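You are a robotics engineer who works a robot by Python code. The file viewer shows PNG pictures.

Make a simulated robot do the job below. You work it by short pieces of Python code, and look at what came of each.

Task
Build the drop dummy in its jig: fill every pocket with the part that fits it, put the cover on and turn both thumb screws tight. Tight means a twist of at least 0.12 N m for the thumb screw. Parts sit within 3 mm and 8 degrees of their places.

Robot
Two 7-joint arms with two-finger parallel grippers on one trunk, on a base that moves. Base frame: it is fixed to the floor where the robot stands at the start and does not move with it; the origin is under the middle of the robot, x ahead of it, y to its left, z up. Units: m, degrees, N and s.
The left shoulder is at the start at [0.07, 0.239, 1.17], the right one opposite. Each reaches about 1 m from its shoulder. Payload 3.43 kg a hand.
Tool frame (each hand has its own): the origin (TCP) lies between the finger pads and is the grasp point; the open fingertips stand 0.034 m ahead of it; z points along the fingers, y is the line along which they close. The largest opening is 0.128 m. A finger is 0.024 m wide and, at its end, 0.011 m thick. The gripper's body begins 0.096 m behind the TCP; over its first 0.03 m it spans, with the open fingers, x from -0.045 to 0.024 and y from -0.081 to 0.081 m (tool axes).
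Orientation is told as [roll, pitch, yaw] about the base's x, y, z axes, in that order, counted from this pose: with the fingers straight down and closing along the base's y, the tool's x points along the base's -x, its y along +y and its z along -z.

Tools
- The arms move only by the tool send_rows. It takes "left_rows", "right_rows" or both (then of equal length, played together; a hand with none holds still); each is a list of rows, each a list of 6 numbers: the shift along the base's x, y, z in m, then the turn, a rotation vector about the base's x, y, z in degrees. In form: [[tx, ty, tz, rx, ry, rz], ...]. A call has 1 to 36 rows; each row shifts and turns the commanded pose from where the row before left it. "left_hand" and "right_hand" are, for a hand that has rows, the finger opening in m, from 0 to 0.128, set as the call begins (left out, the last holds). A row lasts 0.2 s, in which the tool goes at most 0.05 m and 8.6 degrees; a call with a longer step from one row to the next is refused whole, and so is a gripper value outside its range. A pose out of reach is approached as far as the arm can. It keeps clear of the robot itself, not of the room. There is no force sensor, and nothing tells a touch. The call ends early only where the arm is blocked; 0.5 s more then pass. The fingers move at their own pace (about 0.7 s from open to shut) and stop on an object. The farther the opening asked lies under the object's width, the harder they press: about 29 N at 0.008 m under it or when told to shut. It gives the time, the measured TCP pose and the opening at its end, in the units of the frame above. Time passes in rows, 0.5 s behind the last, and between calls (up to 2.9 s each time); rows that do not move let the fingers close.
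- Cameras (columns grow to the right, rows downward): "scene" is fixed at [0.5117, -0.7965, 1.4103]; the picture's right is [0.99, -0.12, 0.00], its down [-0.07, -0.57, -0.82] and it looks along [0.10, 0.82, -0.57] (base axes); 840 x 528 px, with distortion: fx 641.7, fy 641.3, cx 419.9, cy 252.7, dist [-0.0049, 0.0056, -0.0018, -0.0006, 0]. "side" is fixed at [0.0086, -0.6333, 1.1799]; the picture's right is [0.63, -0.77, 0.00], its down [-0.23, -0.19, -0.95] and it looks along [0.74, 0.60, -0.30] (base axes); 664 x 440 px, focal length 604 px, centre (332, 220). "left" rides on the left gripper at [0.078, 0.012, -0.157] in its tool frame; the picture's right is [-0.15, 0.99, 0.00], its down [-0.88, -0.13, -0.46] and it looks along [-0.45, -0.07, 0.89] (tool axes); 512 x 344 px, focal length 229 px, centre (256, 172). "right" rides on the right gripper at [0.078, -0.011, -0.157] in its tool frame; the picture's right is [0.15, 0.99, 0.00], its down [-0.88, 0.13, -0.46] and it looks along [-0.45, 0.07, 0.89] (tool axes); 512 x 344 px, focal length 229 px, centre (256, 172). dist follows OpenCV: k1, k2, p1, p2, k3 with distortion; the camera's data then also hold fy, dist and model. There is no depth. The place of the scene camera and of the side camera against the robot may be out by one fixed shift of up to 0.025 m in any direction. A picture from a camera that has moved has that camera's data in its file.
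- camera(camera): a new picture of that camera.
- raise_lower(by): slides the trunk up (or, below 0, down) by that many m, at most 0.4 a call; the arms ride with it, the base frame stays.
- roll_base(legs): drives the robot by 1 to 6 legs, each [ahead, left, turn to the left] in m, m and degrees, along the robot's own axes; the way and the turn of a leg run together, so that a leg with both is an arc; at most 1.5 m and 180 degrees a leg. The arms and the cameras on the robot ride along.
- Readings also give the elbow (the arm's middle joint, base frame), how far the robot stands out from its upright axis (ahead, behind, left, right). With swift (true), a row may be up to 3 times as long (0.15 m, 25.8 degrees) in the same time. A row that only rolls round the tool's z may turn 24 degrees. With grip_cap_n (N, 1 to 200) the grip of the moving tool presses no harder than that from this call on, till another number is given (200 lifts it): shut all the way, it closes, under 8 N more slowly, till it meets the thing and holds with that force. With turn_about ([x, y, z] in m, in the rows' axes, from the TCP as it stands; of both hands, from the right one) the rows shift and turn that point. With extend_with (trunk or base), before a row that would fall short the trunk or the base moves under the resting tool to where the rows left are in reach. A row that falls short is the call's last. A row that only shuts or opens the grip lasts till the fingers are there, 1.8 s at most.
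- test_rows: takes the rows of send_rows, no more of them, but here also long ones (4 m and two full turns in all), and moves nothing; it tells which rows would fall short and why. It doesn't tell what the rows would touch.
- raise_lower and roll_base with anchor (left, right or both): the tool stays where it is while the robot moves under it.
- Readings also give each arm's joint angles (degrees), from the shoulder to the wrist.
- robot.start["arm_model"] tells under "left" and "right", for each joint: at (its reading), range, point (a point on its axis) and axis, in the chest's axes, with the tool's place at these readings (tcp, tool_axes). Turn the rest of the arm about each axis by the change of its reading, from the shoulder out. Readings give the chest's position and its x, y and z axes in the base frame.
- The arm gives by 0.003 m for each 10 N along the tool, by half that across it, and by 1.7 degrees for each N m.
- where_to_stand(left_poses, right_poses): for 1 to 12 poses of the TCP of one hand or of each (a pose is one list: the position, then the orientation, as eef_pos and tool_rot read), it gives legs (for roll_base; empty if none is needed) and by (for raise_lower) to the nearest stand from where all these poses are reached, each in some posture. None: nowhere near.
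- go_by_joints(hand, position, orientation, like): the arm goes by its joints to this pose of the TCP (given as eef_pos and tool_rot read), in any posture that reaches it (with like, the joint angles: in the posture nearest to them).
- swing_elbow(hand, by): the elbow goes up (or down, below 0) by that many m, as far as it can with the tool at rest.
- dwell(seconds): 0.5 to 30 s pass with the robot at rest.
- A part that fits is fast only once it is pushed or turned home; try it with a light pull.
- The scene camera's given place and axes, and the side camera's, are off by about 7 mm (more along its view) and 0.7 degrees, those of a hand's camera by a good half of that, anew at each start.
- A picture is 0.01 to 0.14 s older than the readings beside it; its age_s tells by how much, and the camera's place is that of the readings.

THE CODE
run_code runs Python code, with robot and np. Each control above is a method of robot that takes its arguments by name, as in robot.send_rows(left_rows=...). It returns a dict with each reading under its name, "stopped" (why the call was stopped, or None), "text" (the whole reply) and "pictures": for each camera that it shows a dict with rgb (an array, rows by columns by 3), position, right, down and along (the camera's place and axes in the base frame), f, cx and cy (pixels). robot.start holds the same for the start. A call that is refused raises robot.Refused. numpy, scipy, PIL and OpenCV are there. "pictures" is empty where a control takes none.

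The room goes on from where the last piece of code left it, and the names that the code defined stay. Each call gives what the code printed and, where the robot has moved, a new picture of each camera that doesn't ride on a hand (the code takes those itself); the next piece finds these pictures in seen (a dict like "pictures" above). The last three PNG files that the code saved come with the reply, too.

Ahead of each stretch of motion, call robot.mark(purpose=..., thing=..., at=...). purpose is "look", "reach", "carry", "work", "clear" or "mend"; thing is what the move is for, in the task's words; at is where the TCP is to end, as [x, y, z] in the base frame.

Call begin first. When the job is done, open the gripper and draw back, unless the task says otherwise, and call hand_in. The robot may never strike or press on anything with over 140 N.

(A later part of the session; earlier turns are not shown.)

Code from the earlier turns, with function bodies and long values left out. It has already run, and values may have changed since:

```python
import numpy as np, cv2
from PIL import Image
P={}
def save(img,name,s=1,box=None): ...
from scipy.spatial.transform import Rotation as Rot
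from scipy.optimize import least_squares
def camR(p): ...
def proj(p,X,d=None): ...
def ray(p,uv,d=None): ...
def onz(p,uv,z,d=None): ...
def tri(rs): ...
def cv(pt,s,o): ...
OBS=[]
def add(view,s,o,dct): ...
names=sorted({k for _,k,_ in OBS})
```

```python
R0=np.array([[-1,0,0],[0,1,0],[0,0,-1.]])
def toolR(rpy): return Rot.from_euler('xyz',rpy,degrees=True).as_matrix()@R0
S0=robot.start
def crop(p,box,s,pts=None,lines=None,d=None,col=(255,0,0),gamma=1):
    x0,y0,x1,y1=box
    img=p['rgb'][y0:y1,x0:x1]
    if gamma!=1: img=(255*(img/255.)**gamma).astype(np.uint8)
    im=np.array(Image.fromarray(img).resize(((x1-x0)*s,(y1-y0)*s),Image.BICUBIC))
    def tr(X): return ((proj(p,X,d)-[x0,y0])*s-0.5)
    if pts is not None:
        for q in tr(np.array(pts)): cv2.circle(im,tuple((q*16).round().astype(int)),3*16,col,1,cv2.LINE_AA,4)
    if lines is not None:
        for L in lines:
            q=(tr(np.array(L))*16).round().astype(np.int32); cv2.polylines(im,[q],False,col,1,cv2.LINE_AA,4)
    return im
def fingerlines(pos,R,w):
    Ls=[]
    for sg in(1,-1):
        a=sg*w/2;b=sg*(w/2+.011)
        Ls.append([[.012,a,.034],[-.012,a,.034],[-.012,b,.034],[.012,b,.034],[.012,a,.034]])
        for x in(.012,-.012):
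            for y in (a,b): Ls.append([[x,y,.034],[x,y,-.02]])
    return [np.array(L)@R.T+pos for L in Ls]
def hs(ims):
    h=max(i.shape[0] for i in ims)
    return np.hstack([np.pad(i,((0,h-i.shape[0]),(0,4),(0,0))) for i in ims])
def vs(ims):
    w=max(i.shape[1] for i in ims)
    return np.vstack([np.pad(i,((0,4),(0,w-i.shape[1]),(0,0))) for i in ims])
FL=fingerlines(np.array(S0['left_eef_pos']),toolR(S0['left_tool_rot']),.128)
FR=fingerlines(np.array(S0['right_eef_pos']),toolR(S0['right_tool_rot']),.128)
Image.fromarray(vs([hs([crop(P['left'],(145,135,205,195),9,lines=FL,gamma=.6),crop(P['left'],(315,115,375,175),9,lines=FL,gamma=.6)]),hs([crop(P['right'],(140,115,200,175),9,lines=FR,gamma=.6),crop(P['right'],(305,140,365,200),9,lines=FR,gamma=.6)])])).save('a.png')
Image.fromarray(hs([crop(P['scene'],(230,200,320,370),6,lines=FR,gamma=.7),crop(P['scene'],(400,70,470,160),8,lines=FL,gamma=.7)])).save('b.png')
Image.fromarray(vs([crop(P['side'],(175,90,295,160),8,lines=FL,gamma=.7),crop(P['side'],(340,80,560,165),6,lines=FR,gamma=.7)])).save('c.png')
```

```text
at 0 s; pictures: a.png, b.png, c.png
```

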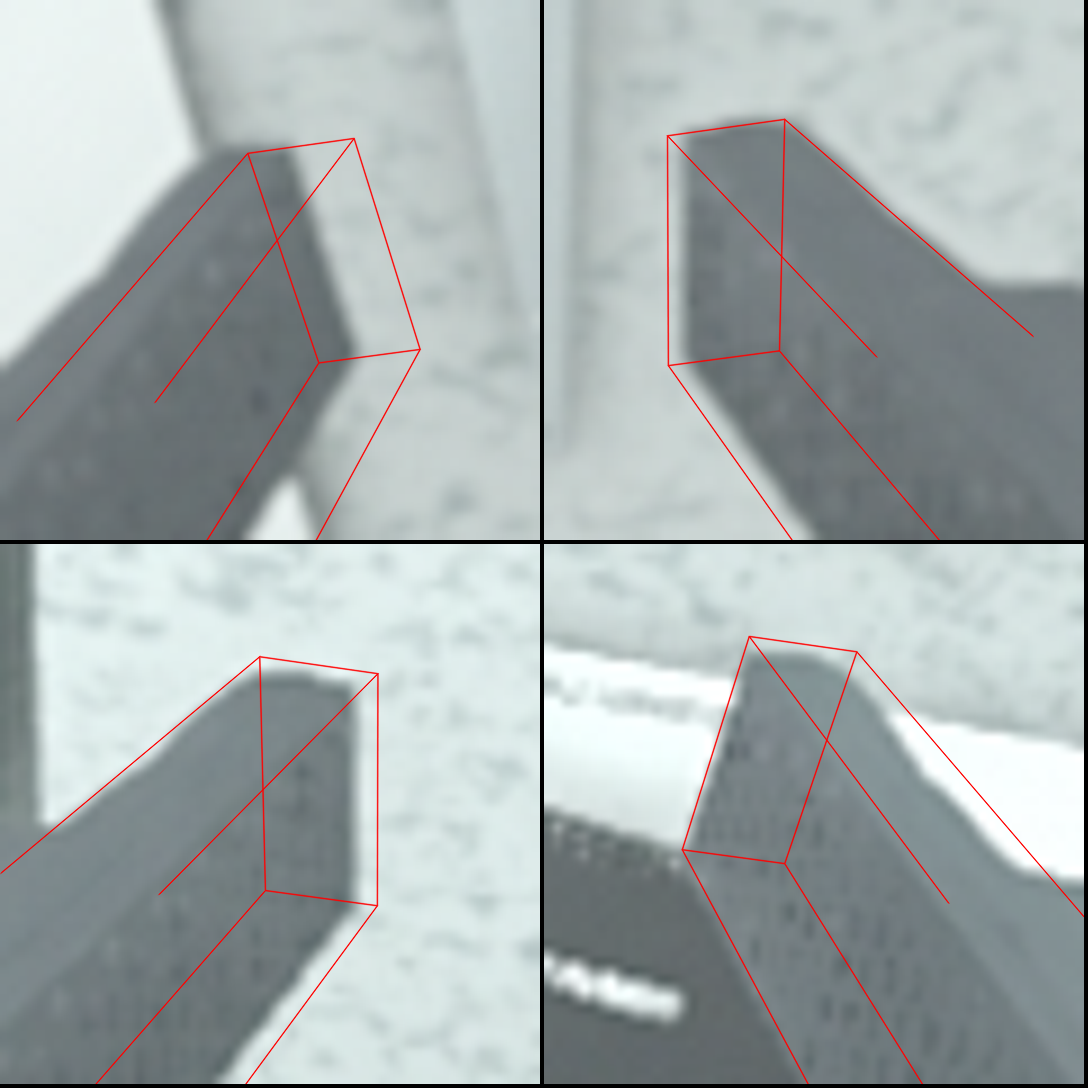

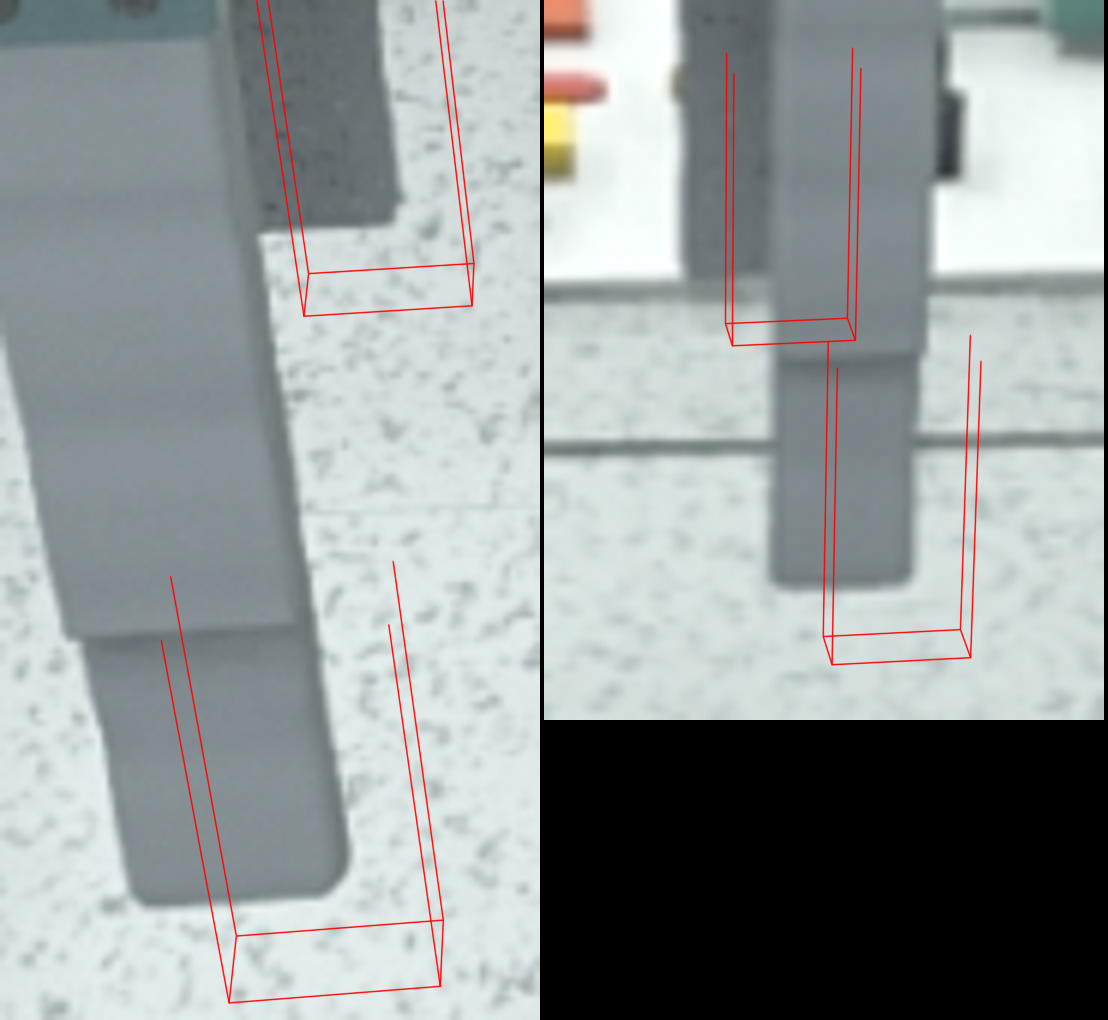

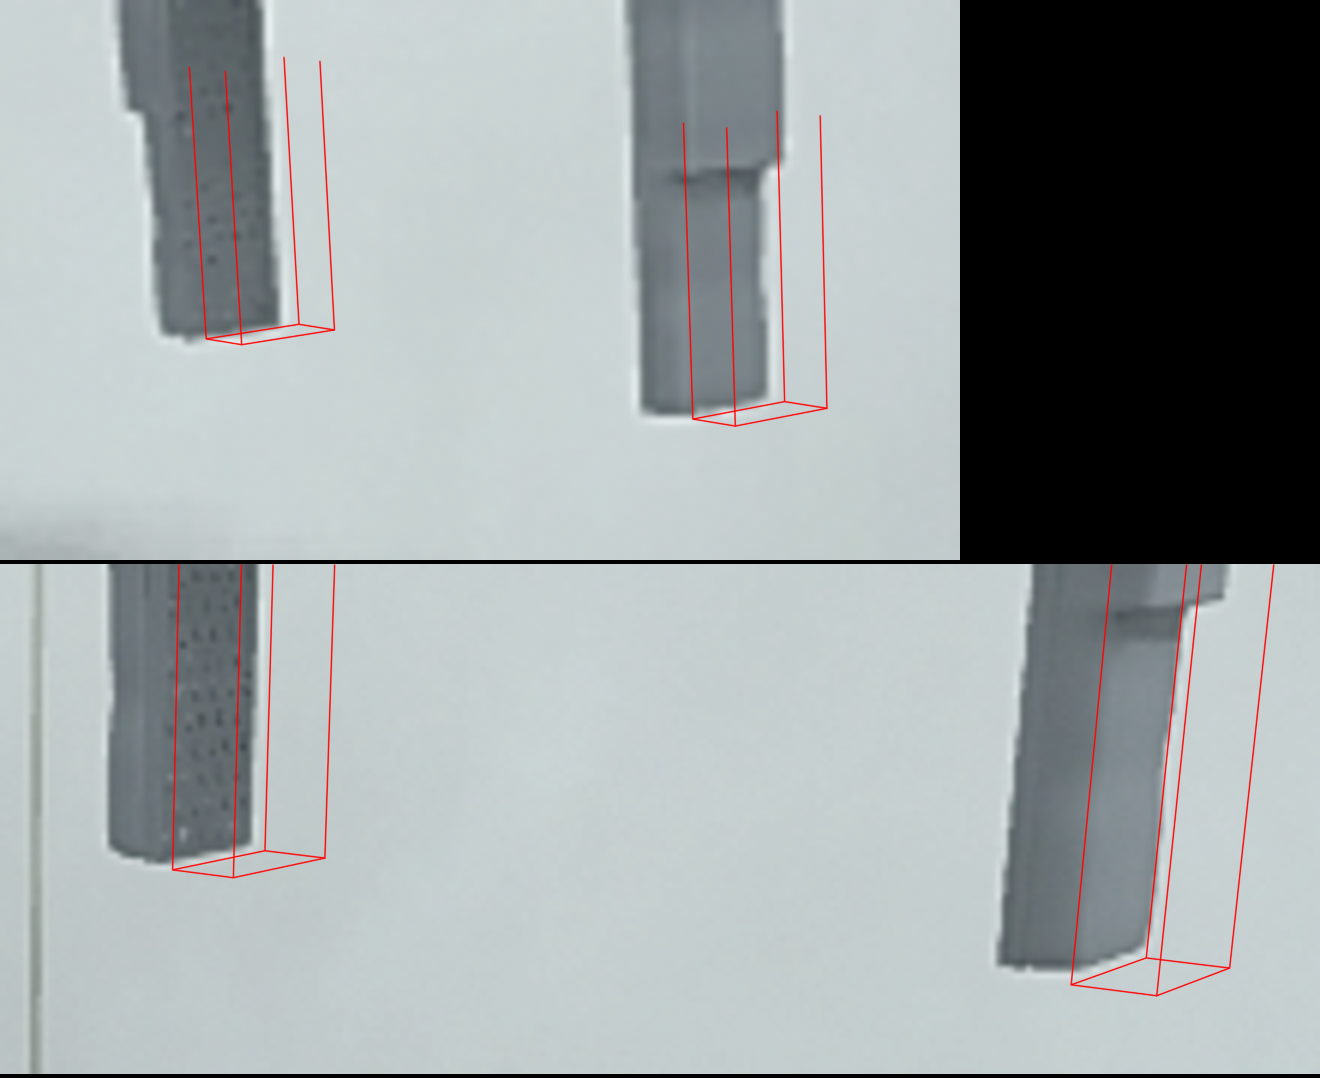

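```python
V={}  # views
def addview(name,cam,p,rd):
    q=dict(p); q['cam']=cam
    q['rd']={k:rd[k] for k in rd if k not in('pictures','text','arm_model')}
    V[name]=q; return q
for c in P: addview(c,c,P[c],S0)
OBS=[o for o in OBS if not(o[0]=='left' and o[1][0] in 'th')]
add('left',6,(0,60),dict(tA=(839,99),tB=(1094,943),tD=(342,1000),hP=(701,432),hM=(209,417)))
add('right',10,(370,180),dict(jC=(183,167),jA=(928,300),jB=(684,630)))
OBS=[o for o in OBS if not(o[0]=='scene' and o[1] in('tA','tB','tC','tD','hP','hM'))]
add('scene',6,(380,300),dict(tA=(87,96),tC=(135,1148),hP=(468,211),hM=(455,703)))
add('scene',6,(500,300),dict(tB=(551,49),tD=(996,1063)))
FOBS=[]
def addf(view,hand,s,o,sg,tx,outer,pt,sig=0.5): FOBS.append((view,hand,sg,tx,outer,cv(pt,s,o),sig))
addf('left','left',9,(145,135),-1,1,0,(293,147));addf('left','left',9,(145,135),-1,-1,0,(357,355))
addf('left','left',9,(315,115),1,1,0,(142,138));addf('left','left',9,(315,115),1,-1,0,(142,358))
addf('right','right',9,(140,115),-1,1,0,(355,142));addf('right','right',9,(140,115),-1,-1,0,(355,361))
addf('right','right',9,(305,140),1,1,0,(206,110));addf('right','right',9,(305,140),1,-1,0,(142,312))
addf('scene','right',6,(230,200),1,-1,0,(397,222),1);addf('scene','right',6,(230,200),-1,1,1,(135,908),1.5);addf('scene','right',6,(230,200),-1,-1,1,(342,895),1.5)
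addf('scene','left',8,(400,70),1,1,0,(142,283),1);addf('scene','left',8,(400,70),-1,1,1,(226,590),1);addf('scene','left',8,(400,70),-1,-1,1,(369,586),1)
addf('side','left',8,(175,90),1,1,0,(190,341),.7);addf('side','left',8,(175,90),1,-1,0,(280,325),.7);addf('side','left',8,(175,90),-1,1,0,(642,413),.7)
addf('side','right',6,(340,80),1,1,0,(163,299),1);addf('side','right',6,(340,80),1,-1,0,(251,281),1);addf('side','right',6,(340,80),-1,1,0,(998,402),1)
CAMS=['scene','side','left','right']
D={c:np.zeros(6) for c in CAMS}
LM={n:tri([ray(V[v],uv) for v,k,uv in OBS if k==n]) for n in names}
def BA(verbose=True):
    global D,LM,FP
    names=sorted({k for _,k,_ in OBS})
    for n in names:
        if n not in LM: LM[n]=tri([ray(V[v],uv,D[V[v]['cam']]) for v,k,uv in OBS if k==n])
    x0=np.r_[np.concatenate([D[c] for c in CAMS]),np.zeros(3),np.concatenate([LM[n] for n in names])]
    def un(x): return {c:x[6*i:6*i+6] for i,c in enumerate(CAMS)},x[24:27],{n:x[27+3*i:30+3*i] for i,n in enumerate(names)}
    def res(x,parts=False):
        d,fp,L=un(x); r1=[];r2=[];r3=[]
        for v,k,uv in OBS: r1.append((proj(V[v],L[k],d[V[v]['cam']])[0]-uv)/0.35)
        for v,h,sg,tx,o,uv,sig in FOBS:
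            rd=V[v]['rd']; X=np.array(rd[h+'_eef_pos'])+toolR(rd[h+'_tool_rot'])@[tx*(.012+fp[0]),sg*(rd[h+'_width']/2+fp[1]+o*.010),.034+fp[2]]
            r2.append((proj(V[v],X,d[V[v]['cam']])[0]-uv)/sig)
        for c in CAMS:
            st,sr=(.015,.7) if c in('scene','side') else (.003,.4)
            r3+=list(d[c][:3]/st)+list(d[c][3:]/np.radians(sr))
        r3+=list(fp/[.001,.001,.0005])
        for g in('j','t'):
            z=np.array([L[g+a][2] for a in'ABCD']); r3+=list((z-z.mean())/.0002)
        r3+=[(L['bP'][2]-L['bM'][2])/.0002,(L['hP'][2]-L['hM'][2])/.0002]
        if parts: return r1,r2,r3
        return np.r_[np.ravel(r1),np.ravel(r2),r3]
    s=least_squares(res,x0,x_scale=1e-3,loss='soft_l1',f_scale=2)
    D,FP,LM=un(s.x)
    C=np.linalg.inv(s.jac.T@s.jac); sd=np.sqrt(np.diag(C))
    if verbose:
        print('cost',s.cost,'fp',FP.round(4))
        for c in CAMS: print(c,(D[c][:3]*1e3).round(1),np.degrees(D[c][3:]).round(2))
        for i,n in enumerate(names): print(n,LM[n].round(4),(sd[27+3*i:30+3*i]*1e3).round(1))
        r1,r2,r3=res(s.x,True)
        print([(o[0],o[1],(r*.35).round(1)) for o,r in zip(OBS,r1) if np.abs(r).max()>2])
        print([(o[:5],(r*o[6]).round(1)) for o,r in zip(FOBS,r2)])
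BA()
for a,b in[('jA','jB'),('jC','jD'),('jA','jC'),('jB','jD'),('bP','bM'),('hP','hM'),('tA','tB'),('tC','tD'),('tA','tC'),('tB','tD')]:
    e=LM[a]-LM[b];print(a,b,np.linalg.norm(e).round(4),np.degrees(np.arctan2(e[1],e[0])).round(2))
```

```text
cost 15.454762851187855 fp [-0.0006  0.0012 -0.0001]
scene [10.7  9.9  2.4] [-0.1  -0.04 -0.17]
side [ 7.7  4.7 -4.3] [0.21 0.18 0.07]
left [ 3.  -1.   8.2] [-0.03 -0.19  0.  ]
right [ 0.5  0.1 -0.4] [ 0.24  0.12 -0.08]
bM [ 0.6942 -0.0059  0.8255] [0.8 0.6 1. ]
bP [0.7014 0.1337 0.8255] [0.9 0.8 1. ]
hM [ 0.6211 -0.3112  0.8219] [0.8 0.6 1. ]
hP [ 0.6461 -0.1731  0.8219] [0.8 0.6 1. ]
jA [0.6459 0.1689 0.8097] [0.8 0.9 1. ]
jB [0.7604 0.163  0.8097] [1.1 1.  1. ]
jC [ 0.6357 -0.0349  0.8097] [0.7 0.6 1. ]
jD [ 0.7488 -0.0416  0.8097] [1.  0.7 1. ]
tA [ 0.5668 -0.1074  0.8074] [0.7 0.6 1. ]
tB [ 0.8507 -0.1225  0.8074] [1.3 0.8 1. ]
tC [ 0.5518 -0.3918  0.8075] [0.7 0.7 1. ]
tD [ 0.8358 -0.407   0.8074] [1.4 1.  1. ]
[]
[(('left', 'left', -1, 1, 0), array([-0.1,  0.1])), (('left', 'left', -1, -1, 0), array([0.4, 0. ])), (('left', 'left', 1, 1, 0), array([-0.1, -0.5])), (('left', 'left', 1, -1, 0), array([-0.1,  0.3])), (('right', 'right', -1, 1, 0), array([0.1, 0. ])), (('right', 'right', -1, -1, 0), array([0. , 0.1])), (('right', 'right', 1, 1, 0), array([-0.,  0.])), (('right', 'right', 1, -1, 0), array([ 0. , -0.1])), (('scene', 'right', 1, -1, 0), array([-0.5,  0.1])), (('scene', 'right', -1, 1, 1), array([0.3, 0.5])), (('scene', 'right', -1, -1, 1), array([-0.6,  0.2])), (('scene', 'left', 1, 1, 0), array([ 0.1, -0.5])), (('scene', 'left', -1, 1, 1), array([1.2, 0.6])), (('scene', 'left', -1, -1, 1), array([-0.2,  0.4])), (('side', 'left', 1, 1, 0), array([-0.,  0.])), (('side', 'left', 1, -1, 0), array([-0.3,  0.3])), (('side',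 'left', -1, 1, 0), array([0.4, 0.2])), (('side', 'right', 1, 1, 0), array([-0.2, -0.4])), (('side', 'right', 1, -1, 0), array([-0.3, -0.3])), (('side', 'right', -1, 1, 0), array([ 0.1, -0.5]))]
jA jB 0.1146 177.04
jC jD 0.1133 176.61
jA jC 0.2041 87.12
jB jD 0.2049 86.76
bP bM 0.1398 87.01
hP hM 0.1404 79.74
tA tB 0.2842 176.95
tC tD 0.2845 176.95
tA tC 0.2849 86.97
tB tD 0.2849 87.01
at 0 s; pictures: none, as the robot has not moved
```

```python
def pj(v,X): return proj(V[v],X,D[V[v]['cam']])
def oz(v,uv,z): return onz(V[v],uv,z,D[V[v]['cam']])
def rect(v,c,ang,z,hx,hy,res=0.00015,grid=0.01,gamma=1):
    # picture: right = local +y ; down = local +x   (like the hand cameras)
    a=np.radians(ang); ex=np.array([np.cos(a),np.sin(a),0]); ey=np.array([-np.sin(a),np.cos(a),0])
    ys=np.arange(-hy,hy,res)+res/2; xs=np.arange(-hx,hx,res)+res/2
    Y,X=np.meshgrid(ys,xs); W=np.array([c[0],c[1],z])+X[...,None]*ex+Y[...,None]*ey
    uv=pj(v,W.reshape(-1,3)).reshape(X.shape+(2,)).astype(np.float32)-0.5
    im=cv2.remap(V[v]['rgb'],uv[...,0],uv[...,1],cv2.INTER_CUBIC)
    if gamma!=1: im=(255*(im/255.)**gamma).astype(np.uint8)
    if grid:
        for gx in np.arange(-int(hx/grid),int(hx/grid)+1)*grid:
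            for gy in np.arange(-int(hy/grid),int(hy/grid)+1)*grid:
                cv2.circle(im,(int(round((gy+hy)/res-.5)),int(round((gx+hx)/res-.5))),3 if abs(gx)+abs(gy)<1e-6 else 1,(255,0,0),-1)
    return im
JC=(LM['bP']+LM['bM'])/2; JA=-3.0
Image.fromarray(vs([rect('left',JC,JA,.8135,.045,.09,gamma=.7),rect('scene',JC,JA,.8135,.045,.09,gamma=.7)])).save('a.png')
Image.fromarray(vs([rect('right',JC,JA,.8135,.045,.09,gamma=.7),rect('side',JC,JA,.8135,.045,.09,gamma=.7)])).save('b.png')
Image.fromarray(vs([crop(V['side'],(380,255,565,330),7),crop(V['side'],(440,315,510,375),7)])).save('c.png')
```

```text
at 0 s; pictures: a.png, b.png, c.png
```

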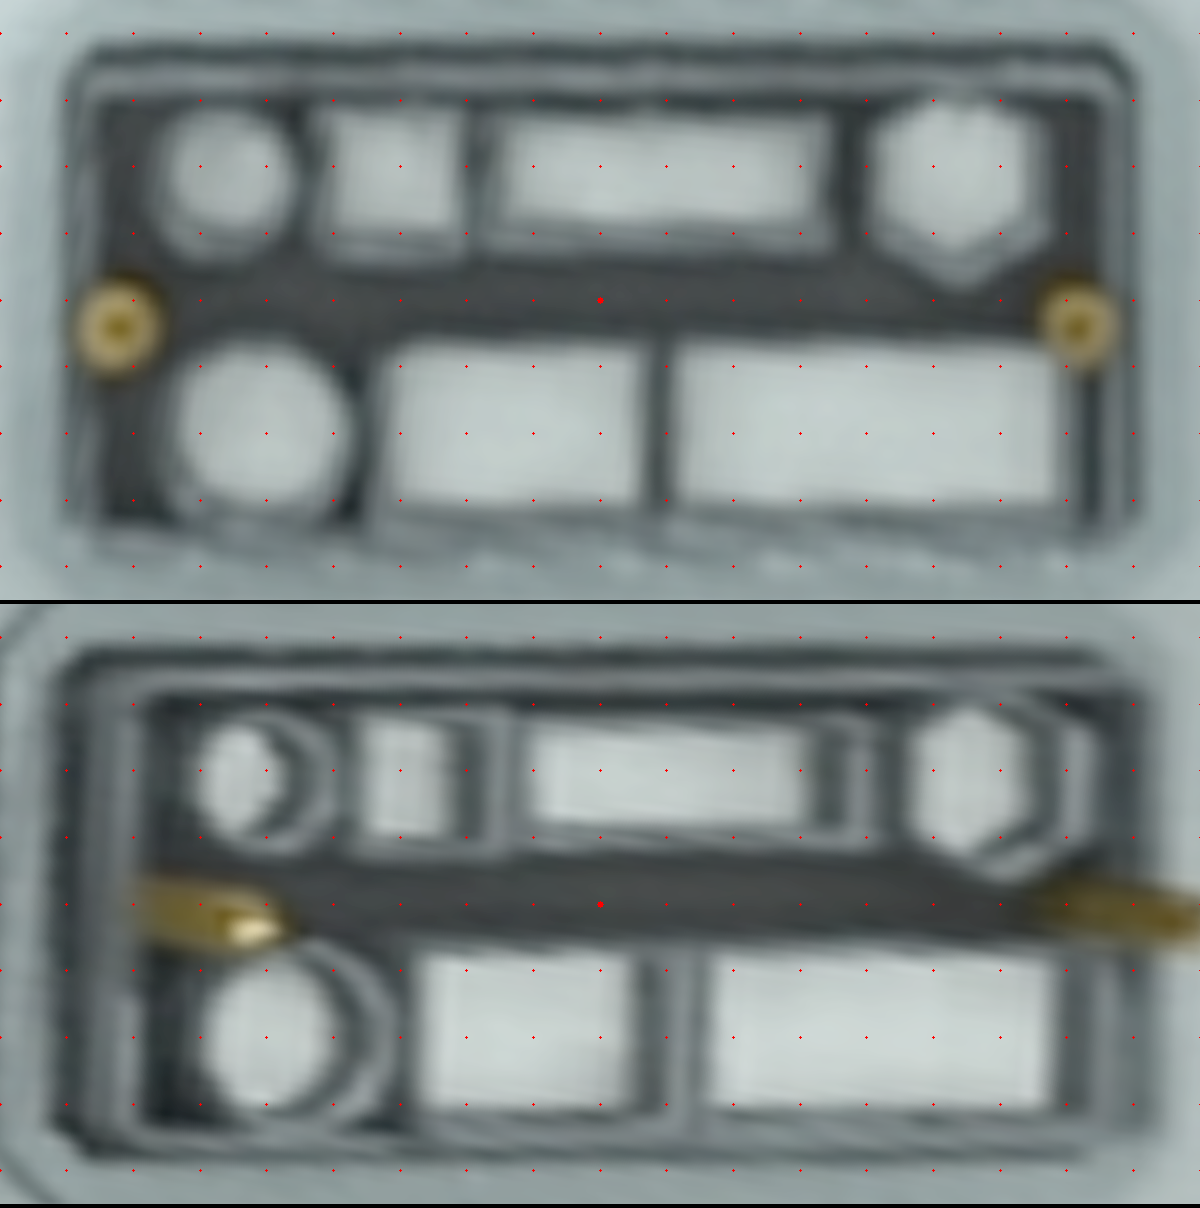

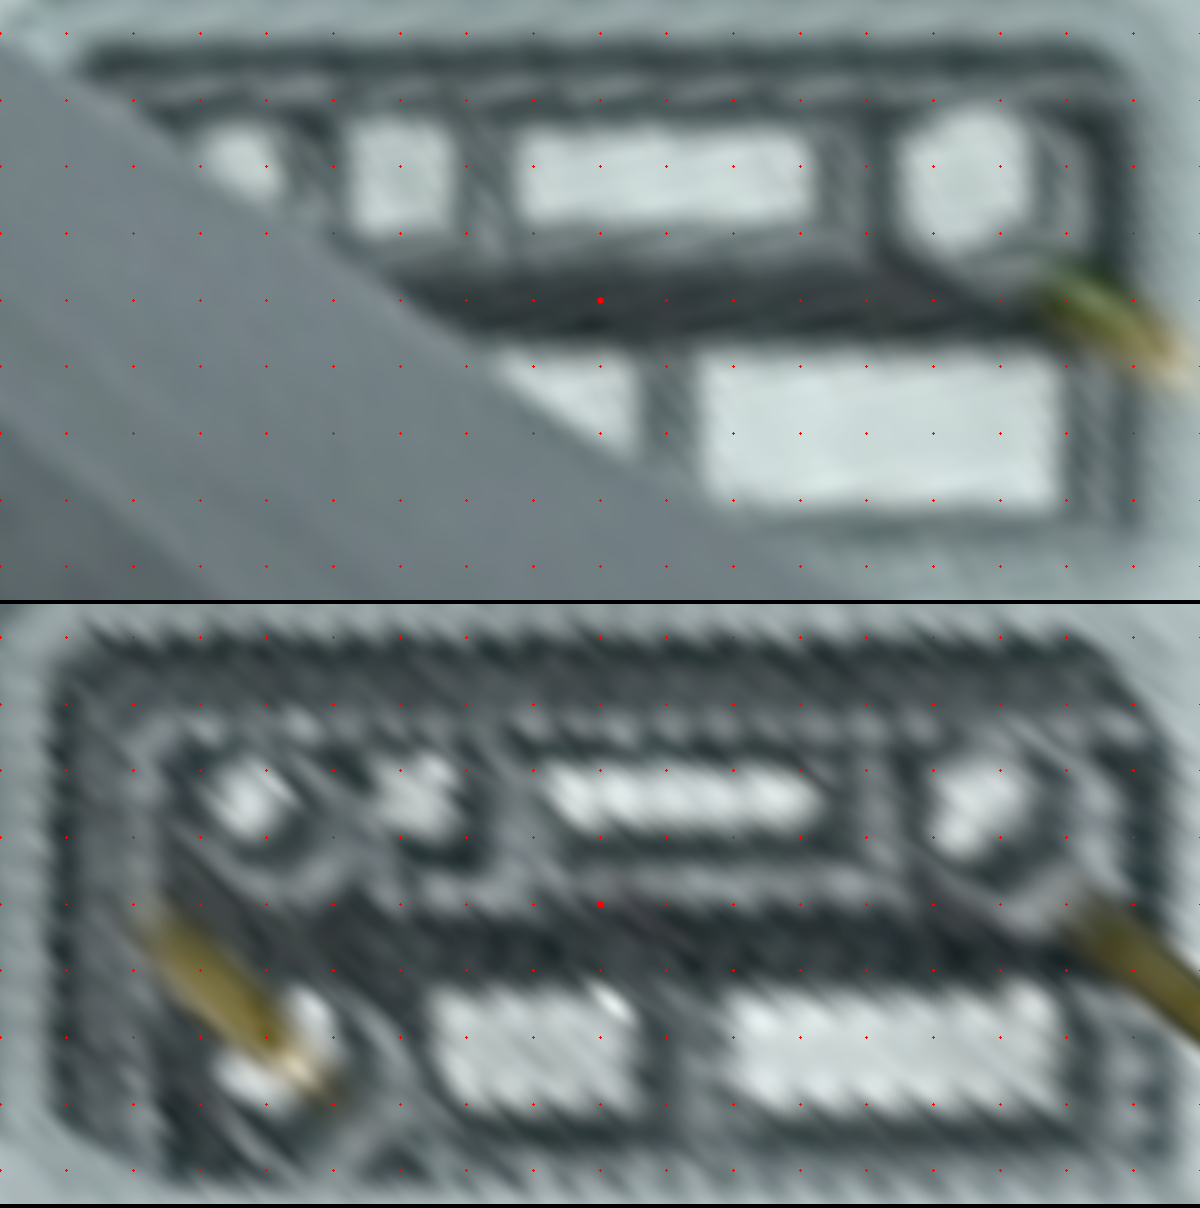

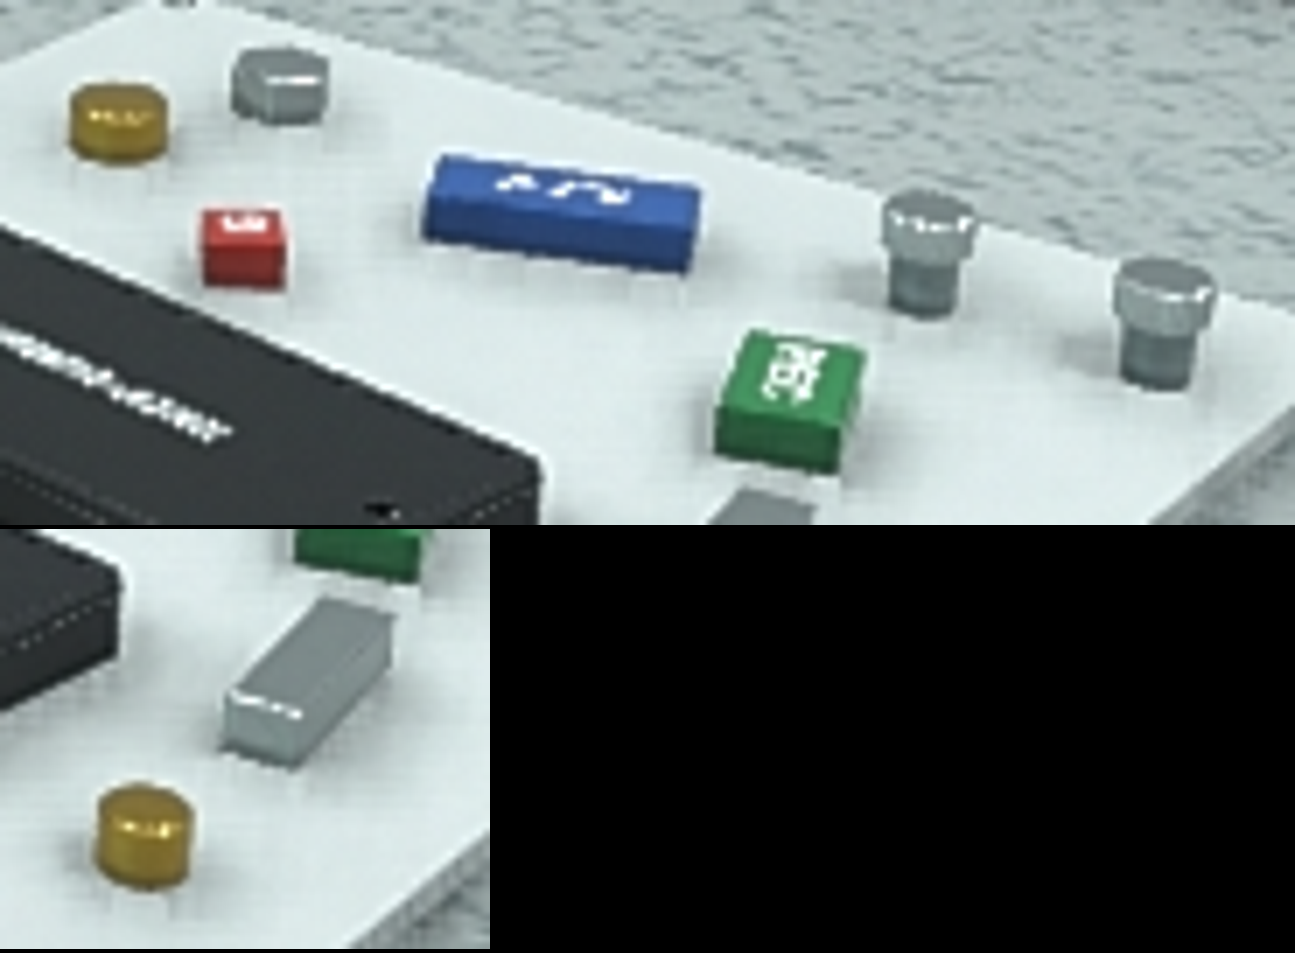

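```python
from scipy.ndimage import map_coordinates, gaussian_filter1d
from scipy.spatial import ConvexHull
def outline(kind,a,b):
    if kind=='box': return np.array([[a,b],[-a,b],[-a,-b],[a,-b]])/2
    if kind=='cyl': t=np.linspace(0,2*np.pi,40,endpoint=False); return np.c_[np.cos(t),np.sin(t)]*a/2
    if kind=='hex': t=np.radians(30+60*np.arange(6)); return np.c_[np.cos(t),np.sin(t)]*a/np.sqrt(3)
    if kind=='oct':
        c=.004;a/=2;b/=2; return np.array([[a,b-c],[a-c,b],[-a+c,b],[-a,b-c],[-a,-b+c],[-a+c,-b],[a-c,-b],[a,-b+c]])
def verts(kind,q):
    x,y,ang,a,b,z0,h=q
    o=outline(kind,a,b); t=np.radians(ang); o=o@np.array([[np.cos(t),np.sin(t)],[-np.sin(t),np.cos(t)]])+[x,y]
    return np.r_[np.c_[o,np.full(len(o),z0)],np.c_[o,np.full(len(o),z0+h)]]
def wire(kind,q):
    W=verts(kind,q);n=len(W)//2
    return [np.r_[W[:n],W[:1]],np.r_[W[n:],W[n:n+1]]]+([np.array([W[i],W[i+n]]) for i in range(n)] if n<10 else [])
def edgepts(v,kind,q,rng=2.5,minc=12,maskf=None):
    uv=pj(v,verts(kind,q)); H=ConvexHull(uv).vertices; poly=uv[H]
    img=V[v]['rgb'].astype(float); out=[]
    seg=np.roll(poly,-1,0)-poly; Ls=np.linalg.norm(seg,axis=1); cs=np.r_[0,np.cumsum(Ls)]
    for s in np.arange(0,cs[-1],1.0):
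        i=np.searchsorted(cs,s,side='right')-1; t=s-cs[i]
        if kind!='cyl' and (t<1.2 or Ls[i]-t<1.2): continue
        e=seg[i]/Ls[i]; p=poly[i]+e*t; n=np.array([e[1],-e[0]])
        if n@(p-poly.mean(0))<0:n=-n
        if maskf is not None and not maskf(v,p): continue
        ts=np.arange(-rng-1,rng+1.01,.1); pp=p+ts[:,None]*n-.5
        if pp.min()<1 or pp[:,0].max()>img.shape[1]-2 or pp[:,1].max()>img.shape[0]-2: continue
        pr=np.stack([map_coordinates(img[...,c],[pp[:,1],pp[:,0]],order=1) for c in range(3)],1)
        if pr[-5:].mean()<150: continue
        g=gaussian_filter1d(pr.mean(1),5,order=1)*10; g[:10]=0;g[-10:]=0
        j=g.argmax()
        if g[j]<minc or j<=10 or j>=len(g)-11: continue
        out.append(p+ts[j]*n)
    return np.array(out).reshape(-1,2)
def sdist(uv,pts):
    eq=ConvexHull(uv).equations; return (pts@eq[:,:2].T+eq[:,2]).max(1)
def fit(kind,q,views,free,it=3,rng=2.5,maskf=None,pr=True):
    q=np.array(q,float); sc=np.array([1e-3,1e-3,1,1e-3,1e-3,1e-3,1e-3])
    for k in range(it):
        E={v:edgepts(v,kind,q,rng if k==0 else 1.5,maskf=maskf) for v in views}
        def res(x):
            qq=q.copy();qq[free]+=x*sc[free]
            return np.concatenate([sdist(pj(v,verts(kind,qq)),E[v]) for v in views if len(E[v])]+[x*.02])
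        s=least_squares(res,np.zeros(len(free)),loss='soft_l1',f_scale=.3,diff_step=None,x_scale=1)
        q[free]+=s.x*sc[free]
    if pr: print(kind,np.round(q,4).tolist(),'n',[len(E[v]) for v in views],'rms',np.sqrt(np.mean(s.fun**2)).round(2))
    return q
def sp(pt,o=(500,300),s=6,z=.818): return oz('scene',cv(pt,s,o),z)[:2]
def ang(a,b): e=b-a; return np.degrees(np.arctan2(e[1],e[0]))
ZT=.8065
PART={}
PART['big']=('cyl',[*sp((244,152)),0,.022,0,ZT,.011])
PART['hex']=('hex',[*sp((448,186)),ang(sp((405,200)),sp((460,218)))+90,.021,0,ZT,.011])
PART['G']=('box',[*sp((126,346)),ang(sp((70,350)),sp((127,384))),.017,.017,ZT,.011])
PART['bat']=('box',[*sp((460,475)),ang(sp((332,405)),sp((418,370))),.022,.055,ZT,.011])
PART['rec']=('box',[*sp((308,790)),ang(sp((195,778)),sp((260,865))),.023,.034,ZT,.011])
o=(380,300)
PART['bar']=('box',[*sp((683,915),o),ang(sp((555,905),o),sp((572,968),o)),.014,.044,ZT,.011])
PART['small']=('cyl',[*sp((321,966),o),0,.015,0,ZT,.011])
hc=(LM['hP']+LM['hM'])/2
PART['cover']=('oct',[hc[0],hc[1],-10.26,.075,.16,ZT,.0154])
for k,(kind,q) in PART.items():
    views=['scene','side']+(['right'] if k not in('hex','cover') else [])+(['left'] if k in('G','rec','cover') else [])
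    print(k,end=' ')
    q=fit(kind,q,views,{'cyl':[0,1,3,5,6],'hex':[0,1,2,3,5,6],'box':[0,1,2,3,4,5,6],'oct':[0,1,2,3,4,5,6]}[kind],it=4); PART[k]=(kind,q)
Ls=sum([wire(*PART[k]) for k in PART],[])
Image.fromarray(crop(V['scene'],(410,310,650,485),6,lines=Ls,d=D['scene'])).save('a.png')
Image.fromarray(crop(V['side'],(325,250,565,375),6,lines=Ls,d=D['side'])).save('b.png')
```

```text
big cyl [0.7632, -0.1624, 0.0, 0.0224, 0.0, 0.8072, 0.0109] n [56, 46, 30] rms 0.16
hex hex [0.8059, -0.1789, 51.3013, 0.0208, 0.0, 0.8072, 0.0109] n [38, 27] rms 0.13
G box [0.7212, -0.2211, -54.0102, 0.0164, 0.0164, 0.8075, 0.0109] n [39, 31, 14, 26] rms 0.21
bat box [0.7806, -0.2641, 20.2708, 0.0221, 0.0556, 0.8069, 0.0112] n [109, 86, 45] rms 0.18
rec box [0.7265, -0.3415, -73.667, 0.0225, 0.0356, 0.8073, 0.0109] n [89, 56, 30, 54] rms 0.23
bar box [0.6554, -0.3626, -85.7291, 0.0139, 0.0459, 0.8068, 0.0111] n [99, 64, 31] rms 0.31
small cyl [0.588, -0.3652, 0.0, 0.0156, 0.0, 0.8072, 0.0109] n [54, 50, 25] rms 0.22
cover oct [0.6339, -0.2422, -10.2207, 0.0757, 0.1599, 0.8069, 0.0146] n [295, 267, 233] rms 0.19
at 0 s; pictures: a.png, b.png
```

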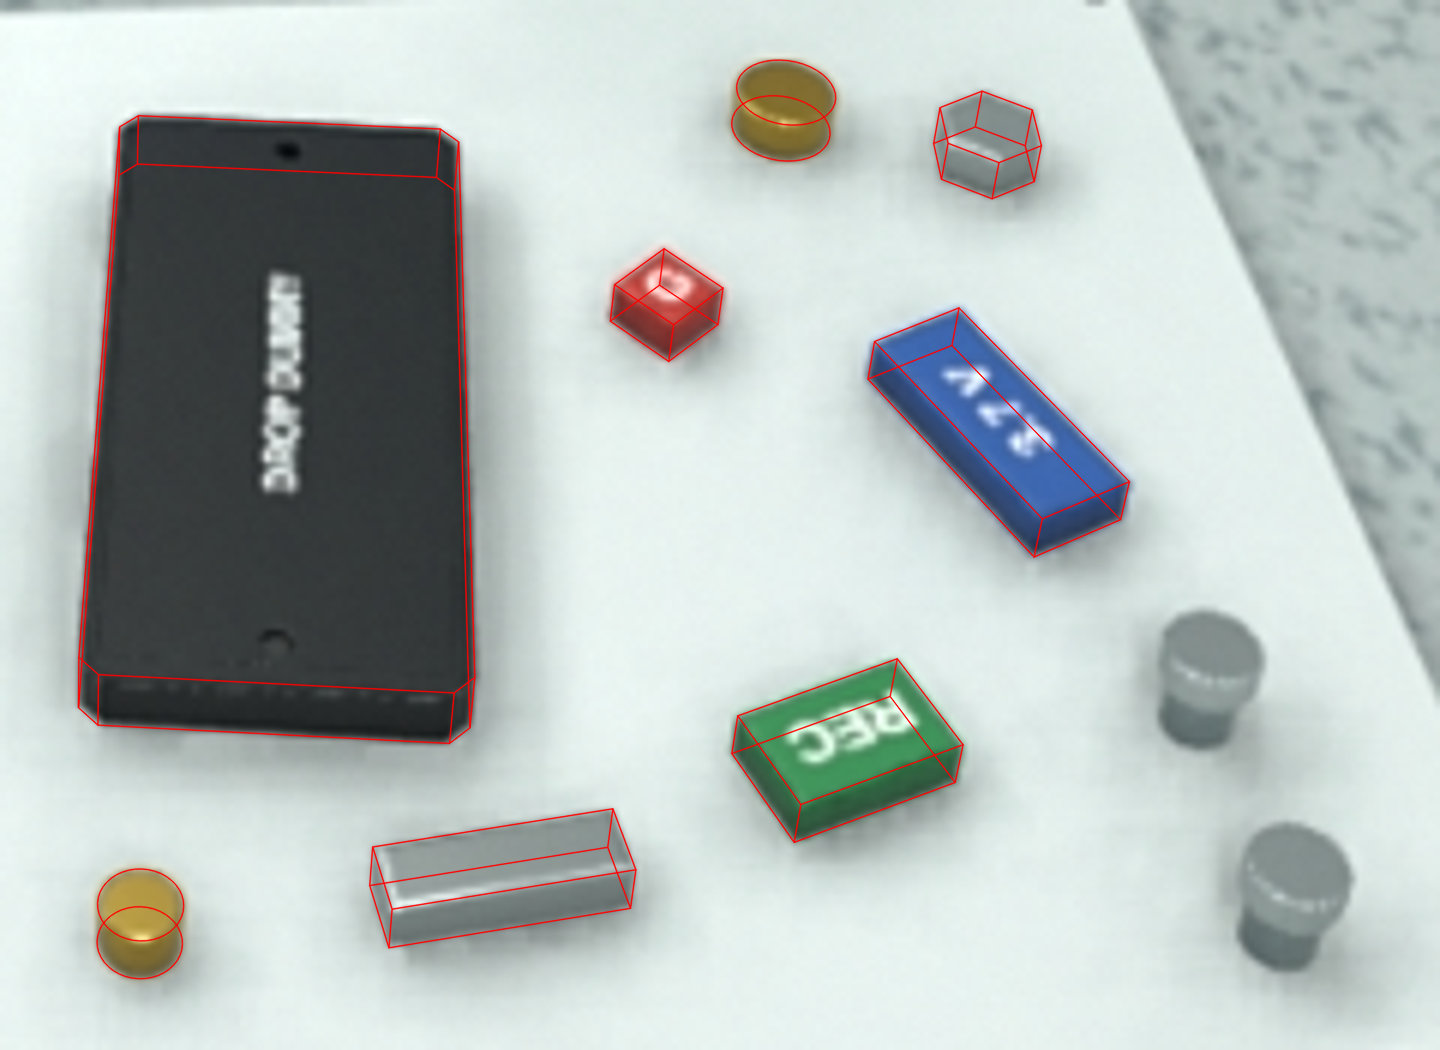

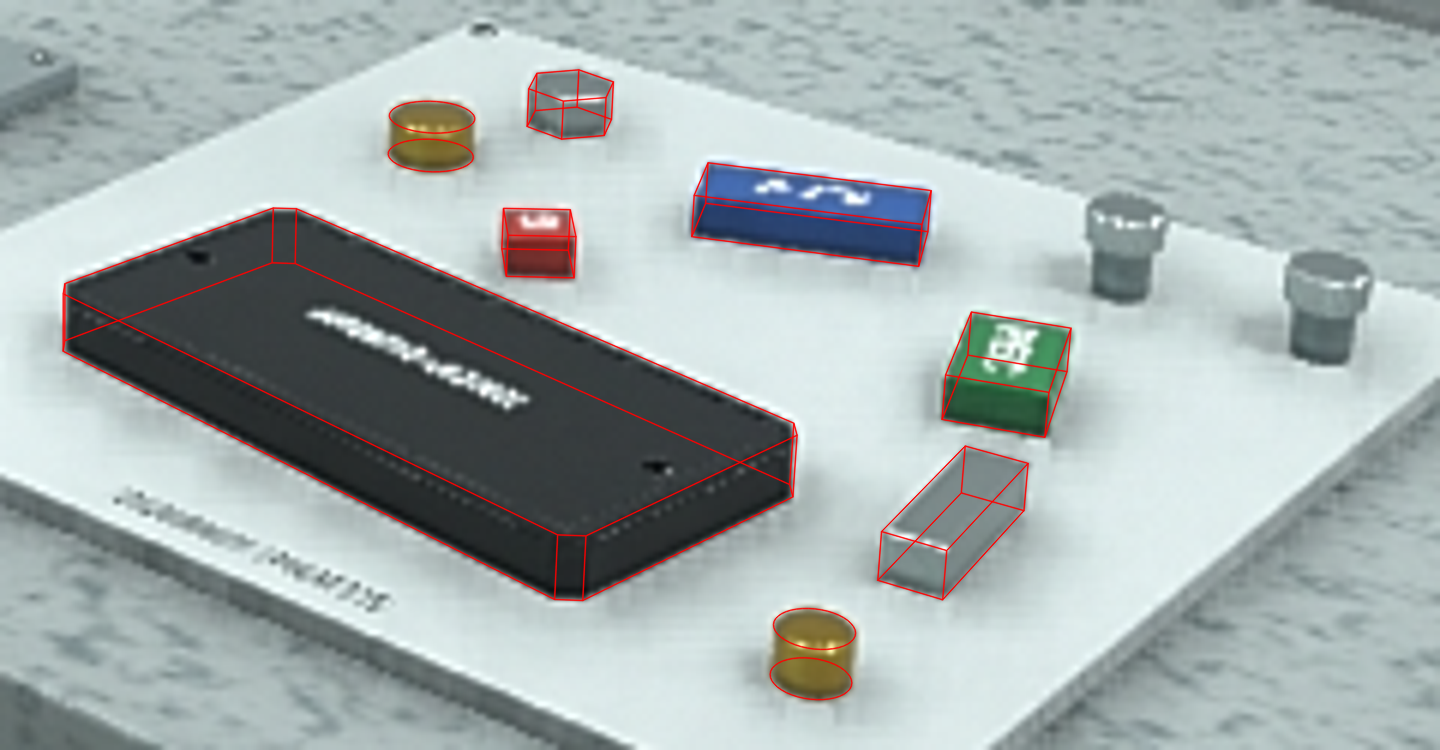

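```python
SC={}
for k,a,b in[('s1',(671,705),(929,207)),('s2',(755,920),(1166,276))]:
    X=tri([ray(V['scene'],cv(a,6,(500,300)),D['scene']),ray(V['side'],cv(b,7,(380,255)),D['side'])]); SC[k]=X; print(k,X.round(4))
def j2w(x,y,z=0):
    a=np.radians(JA); return np.array([JC[0]+x*np.cos(a)-y*np.sin(a),JC[1]+x*np.sin(a)+y*np.cos(a),z])
def tst(seq):
    p=np.array(S0['right_eef_pos']);y=0;rows=[]
    for q,yy in seq:
        rows.append([*(np.array(q)-p),0,0,yy-y]);p=np.array(q);y=yy
    r=robot.test_rows(right_rows=[[float(a) for a in b] for b in rows]); print(r['text'][:900]);print()
tst([((.588,-.365,.847),-48),(j2w(-.0185,-.056,.855),-48),((.763,-.162,.847),-108),(j2w(.0195,-.05,.855),-108),((.806,-.179,.847),-99),(j2w(-.02,.053,.855),-123),((.78,-.264,.847),-70),(j2w(.02,.04,.855),-93)])
tst([((.655,-.363,.847),4),(j2w(-.0185,0,.855),-93),((.7265,-.3415,.847),16),(j2w(.0195,-.01,.855),-93)])
tst([((.655,-.363,.847),-90),((.655,-.363,.847),-176),(j2w(-.0185,0,.855),-93),((.7265,-.3415,.847),-164),(j2w(.0195,-.01,.855),-93)])
tst([((*SC['s1'][:2],.89),0),((*SC['s2'][:2],.86),0),((*SC['s2'][:2],.89),0),(j2w(0,.07,.89),0),(j2w(0,.07,.87),-150),(j2w(0,.07,.87),-300)])
Ls=[]
for k in SC: Ls+=wire('cyl',[*SC[k][:2],0,.02,0,SC[k][2]-.01,.01])+wire('cyl',[*SC[k][:2],0,.015,0,.807,.015])
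Image.fromarray(hs([crop(V['scene'],(590,400,650,480),10,lines=Ls,d=D['scene']),crop(V['side'],(498,272,562,320),10,lines=Ls,d=D['side'])])).save('a.png')
```

```text
s1 [ 0.7967 -0.3381  0.829 ]
s2 [ 0.7939 -0.3881  0.829 ]
right hand would fall short: row 2, 3, 4, 5, 6, 7, 8 (row 2: joint 1, 2 at its end (1 is at the shoulder); short by 0.288 m and 0.0 degrees; the last pose is in reach with the trunk moved by 0.15 m; with extend_with the robot looks for a place from which the rows are in reach)

right hand would fall short: row 2, 3, 4 (row 2: joint 1, 2 at its end (1 is at the shoulder); short by 0.401 m and 91.0 degrees; the last pose is in reach with the trunk moved by 0.1 m; with extend_with the robot looks for a place from which the rows are in reach)

right hand would fall short: row 3, 4, 5 (row 3: joint 1, 2 at its end (1 is at the shoulder); short by 0.397 m and 77.0 degrees; the last pose is in reach with the trunk moved by 0.1 m; with extend_with the robot looks for a place from which the rows are in reach)

right hand would fall short: row 1, 2, 3, 4, 5, 6 (row 1: joint 1, 2 at its end (1 is at the shoulder); short by 0.094 m and 0.0 degrees; the last pose is in reach with the trunk moved by 0.15 m; with extend_with the robot looks for a place from which the rows are in reach)
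at 0 s; pictures: scene, side, a.png
```

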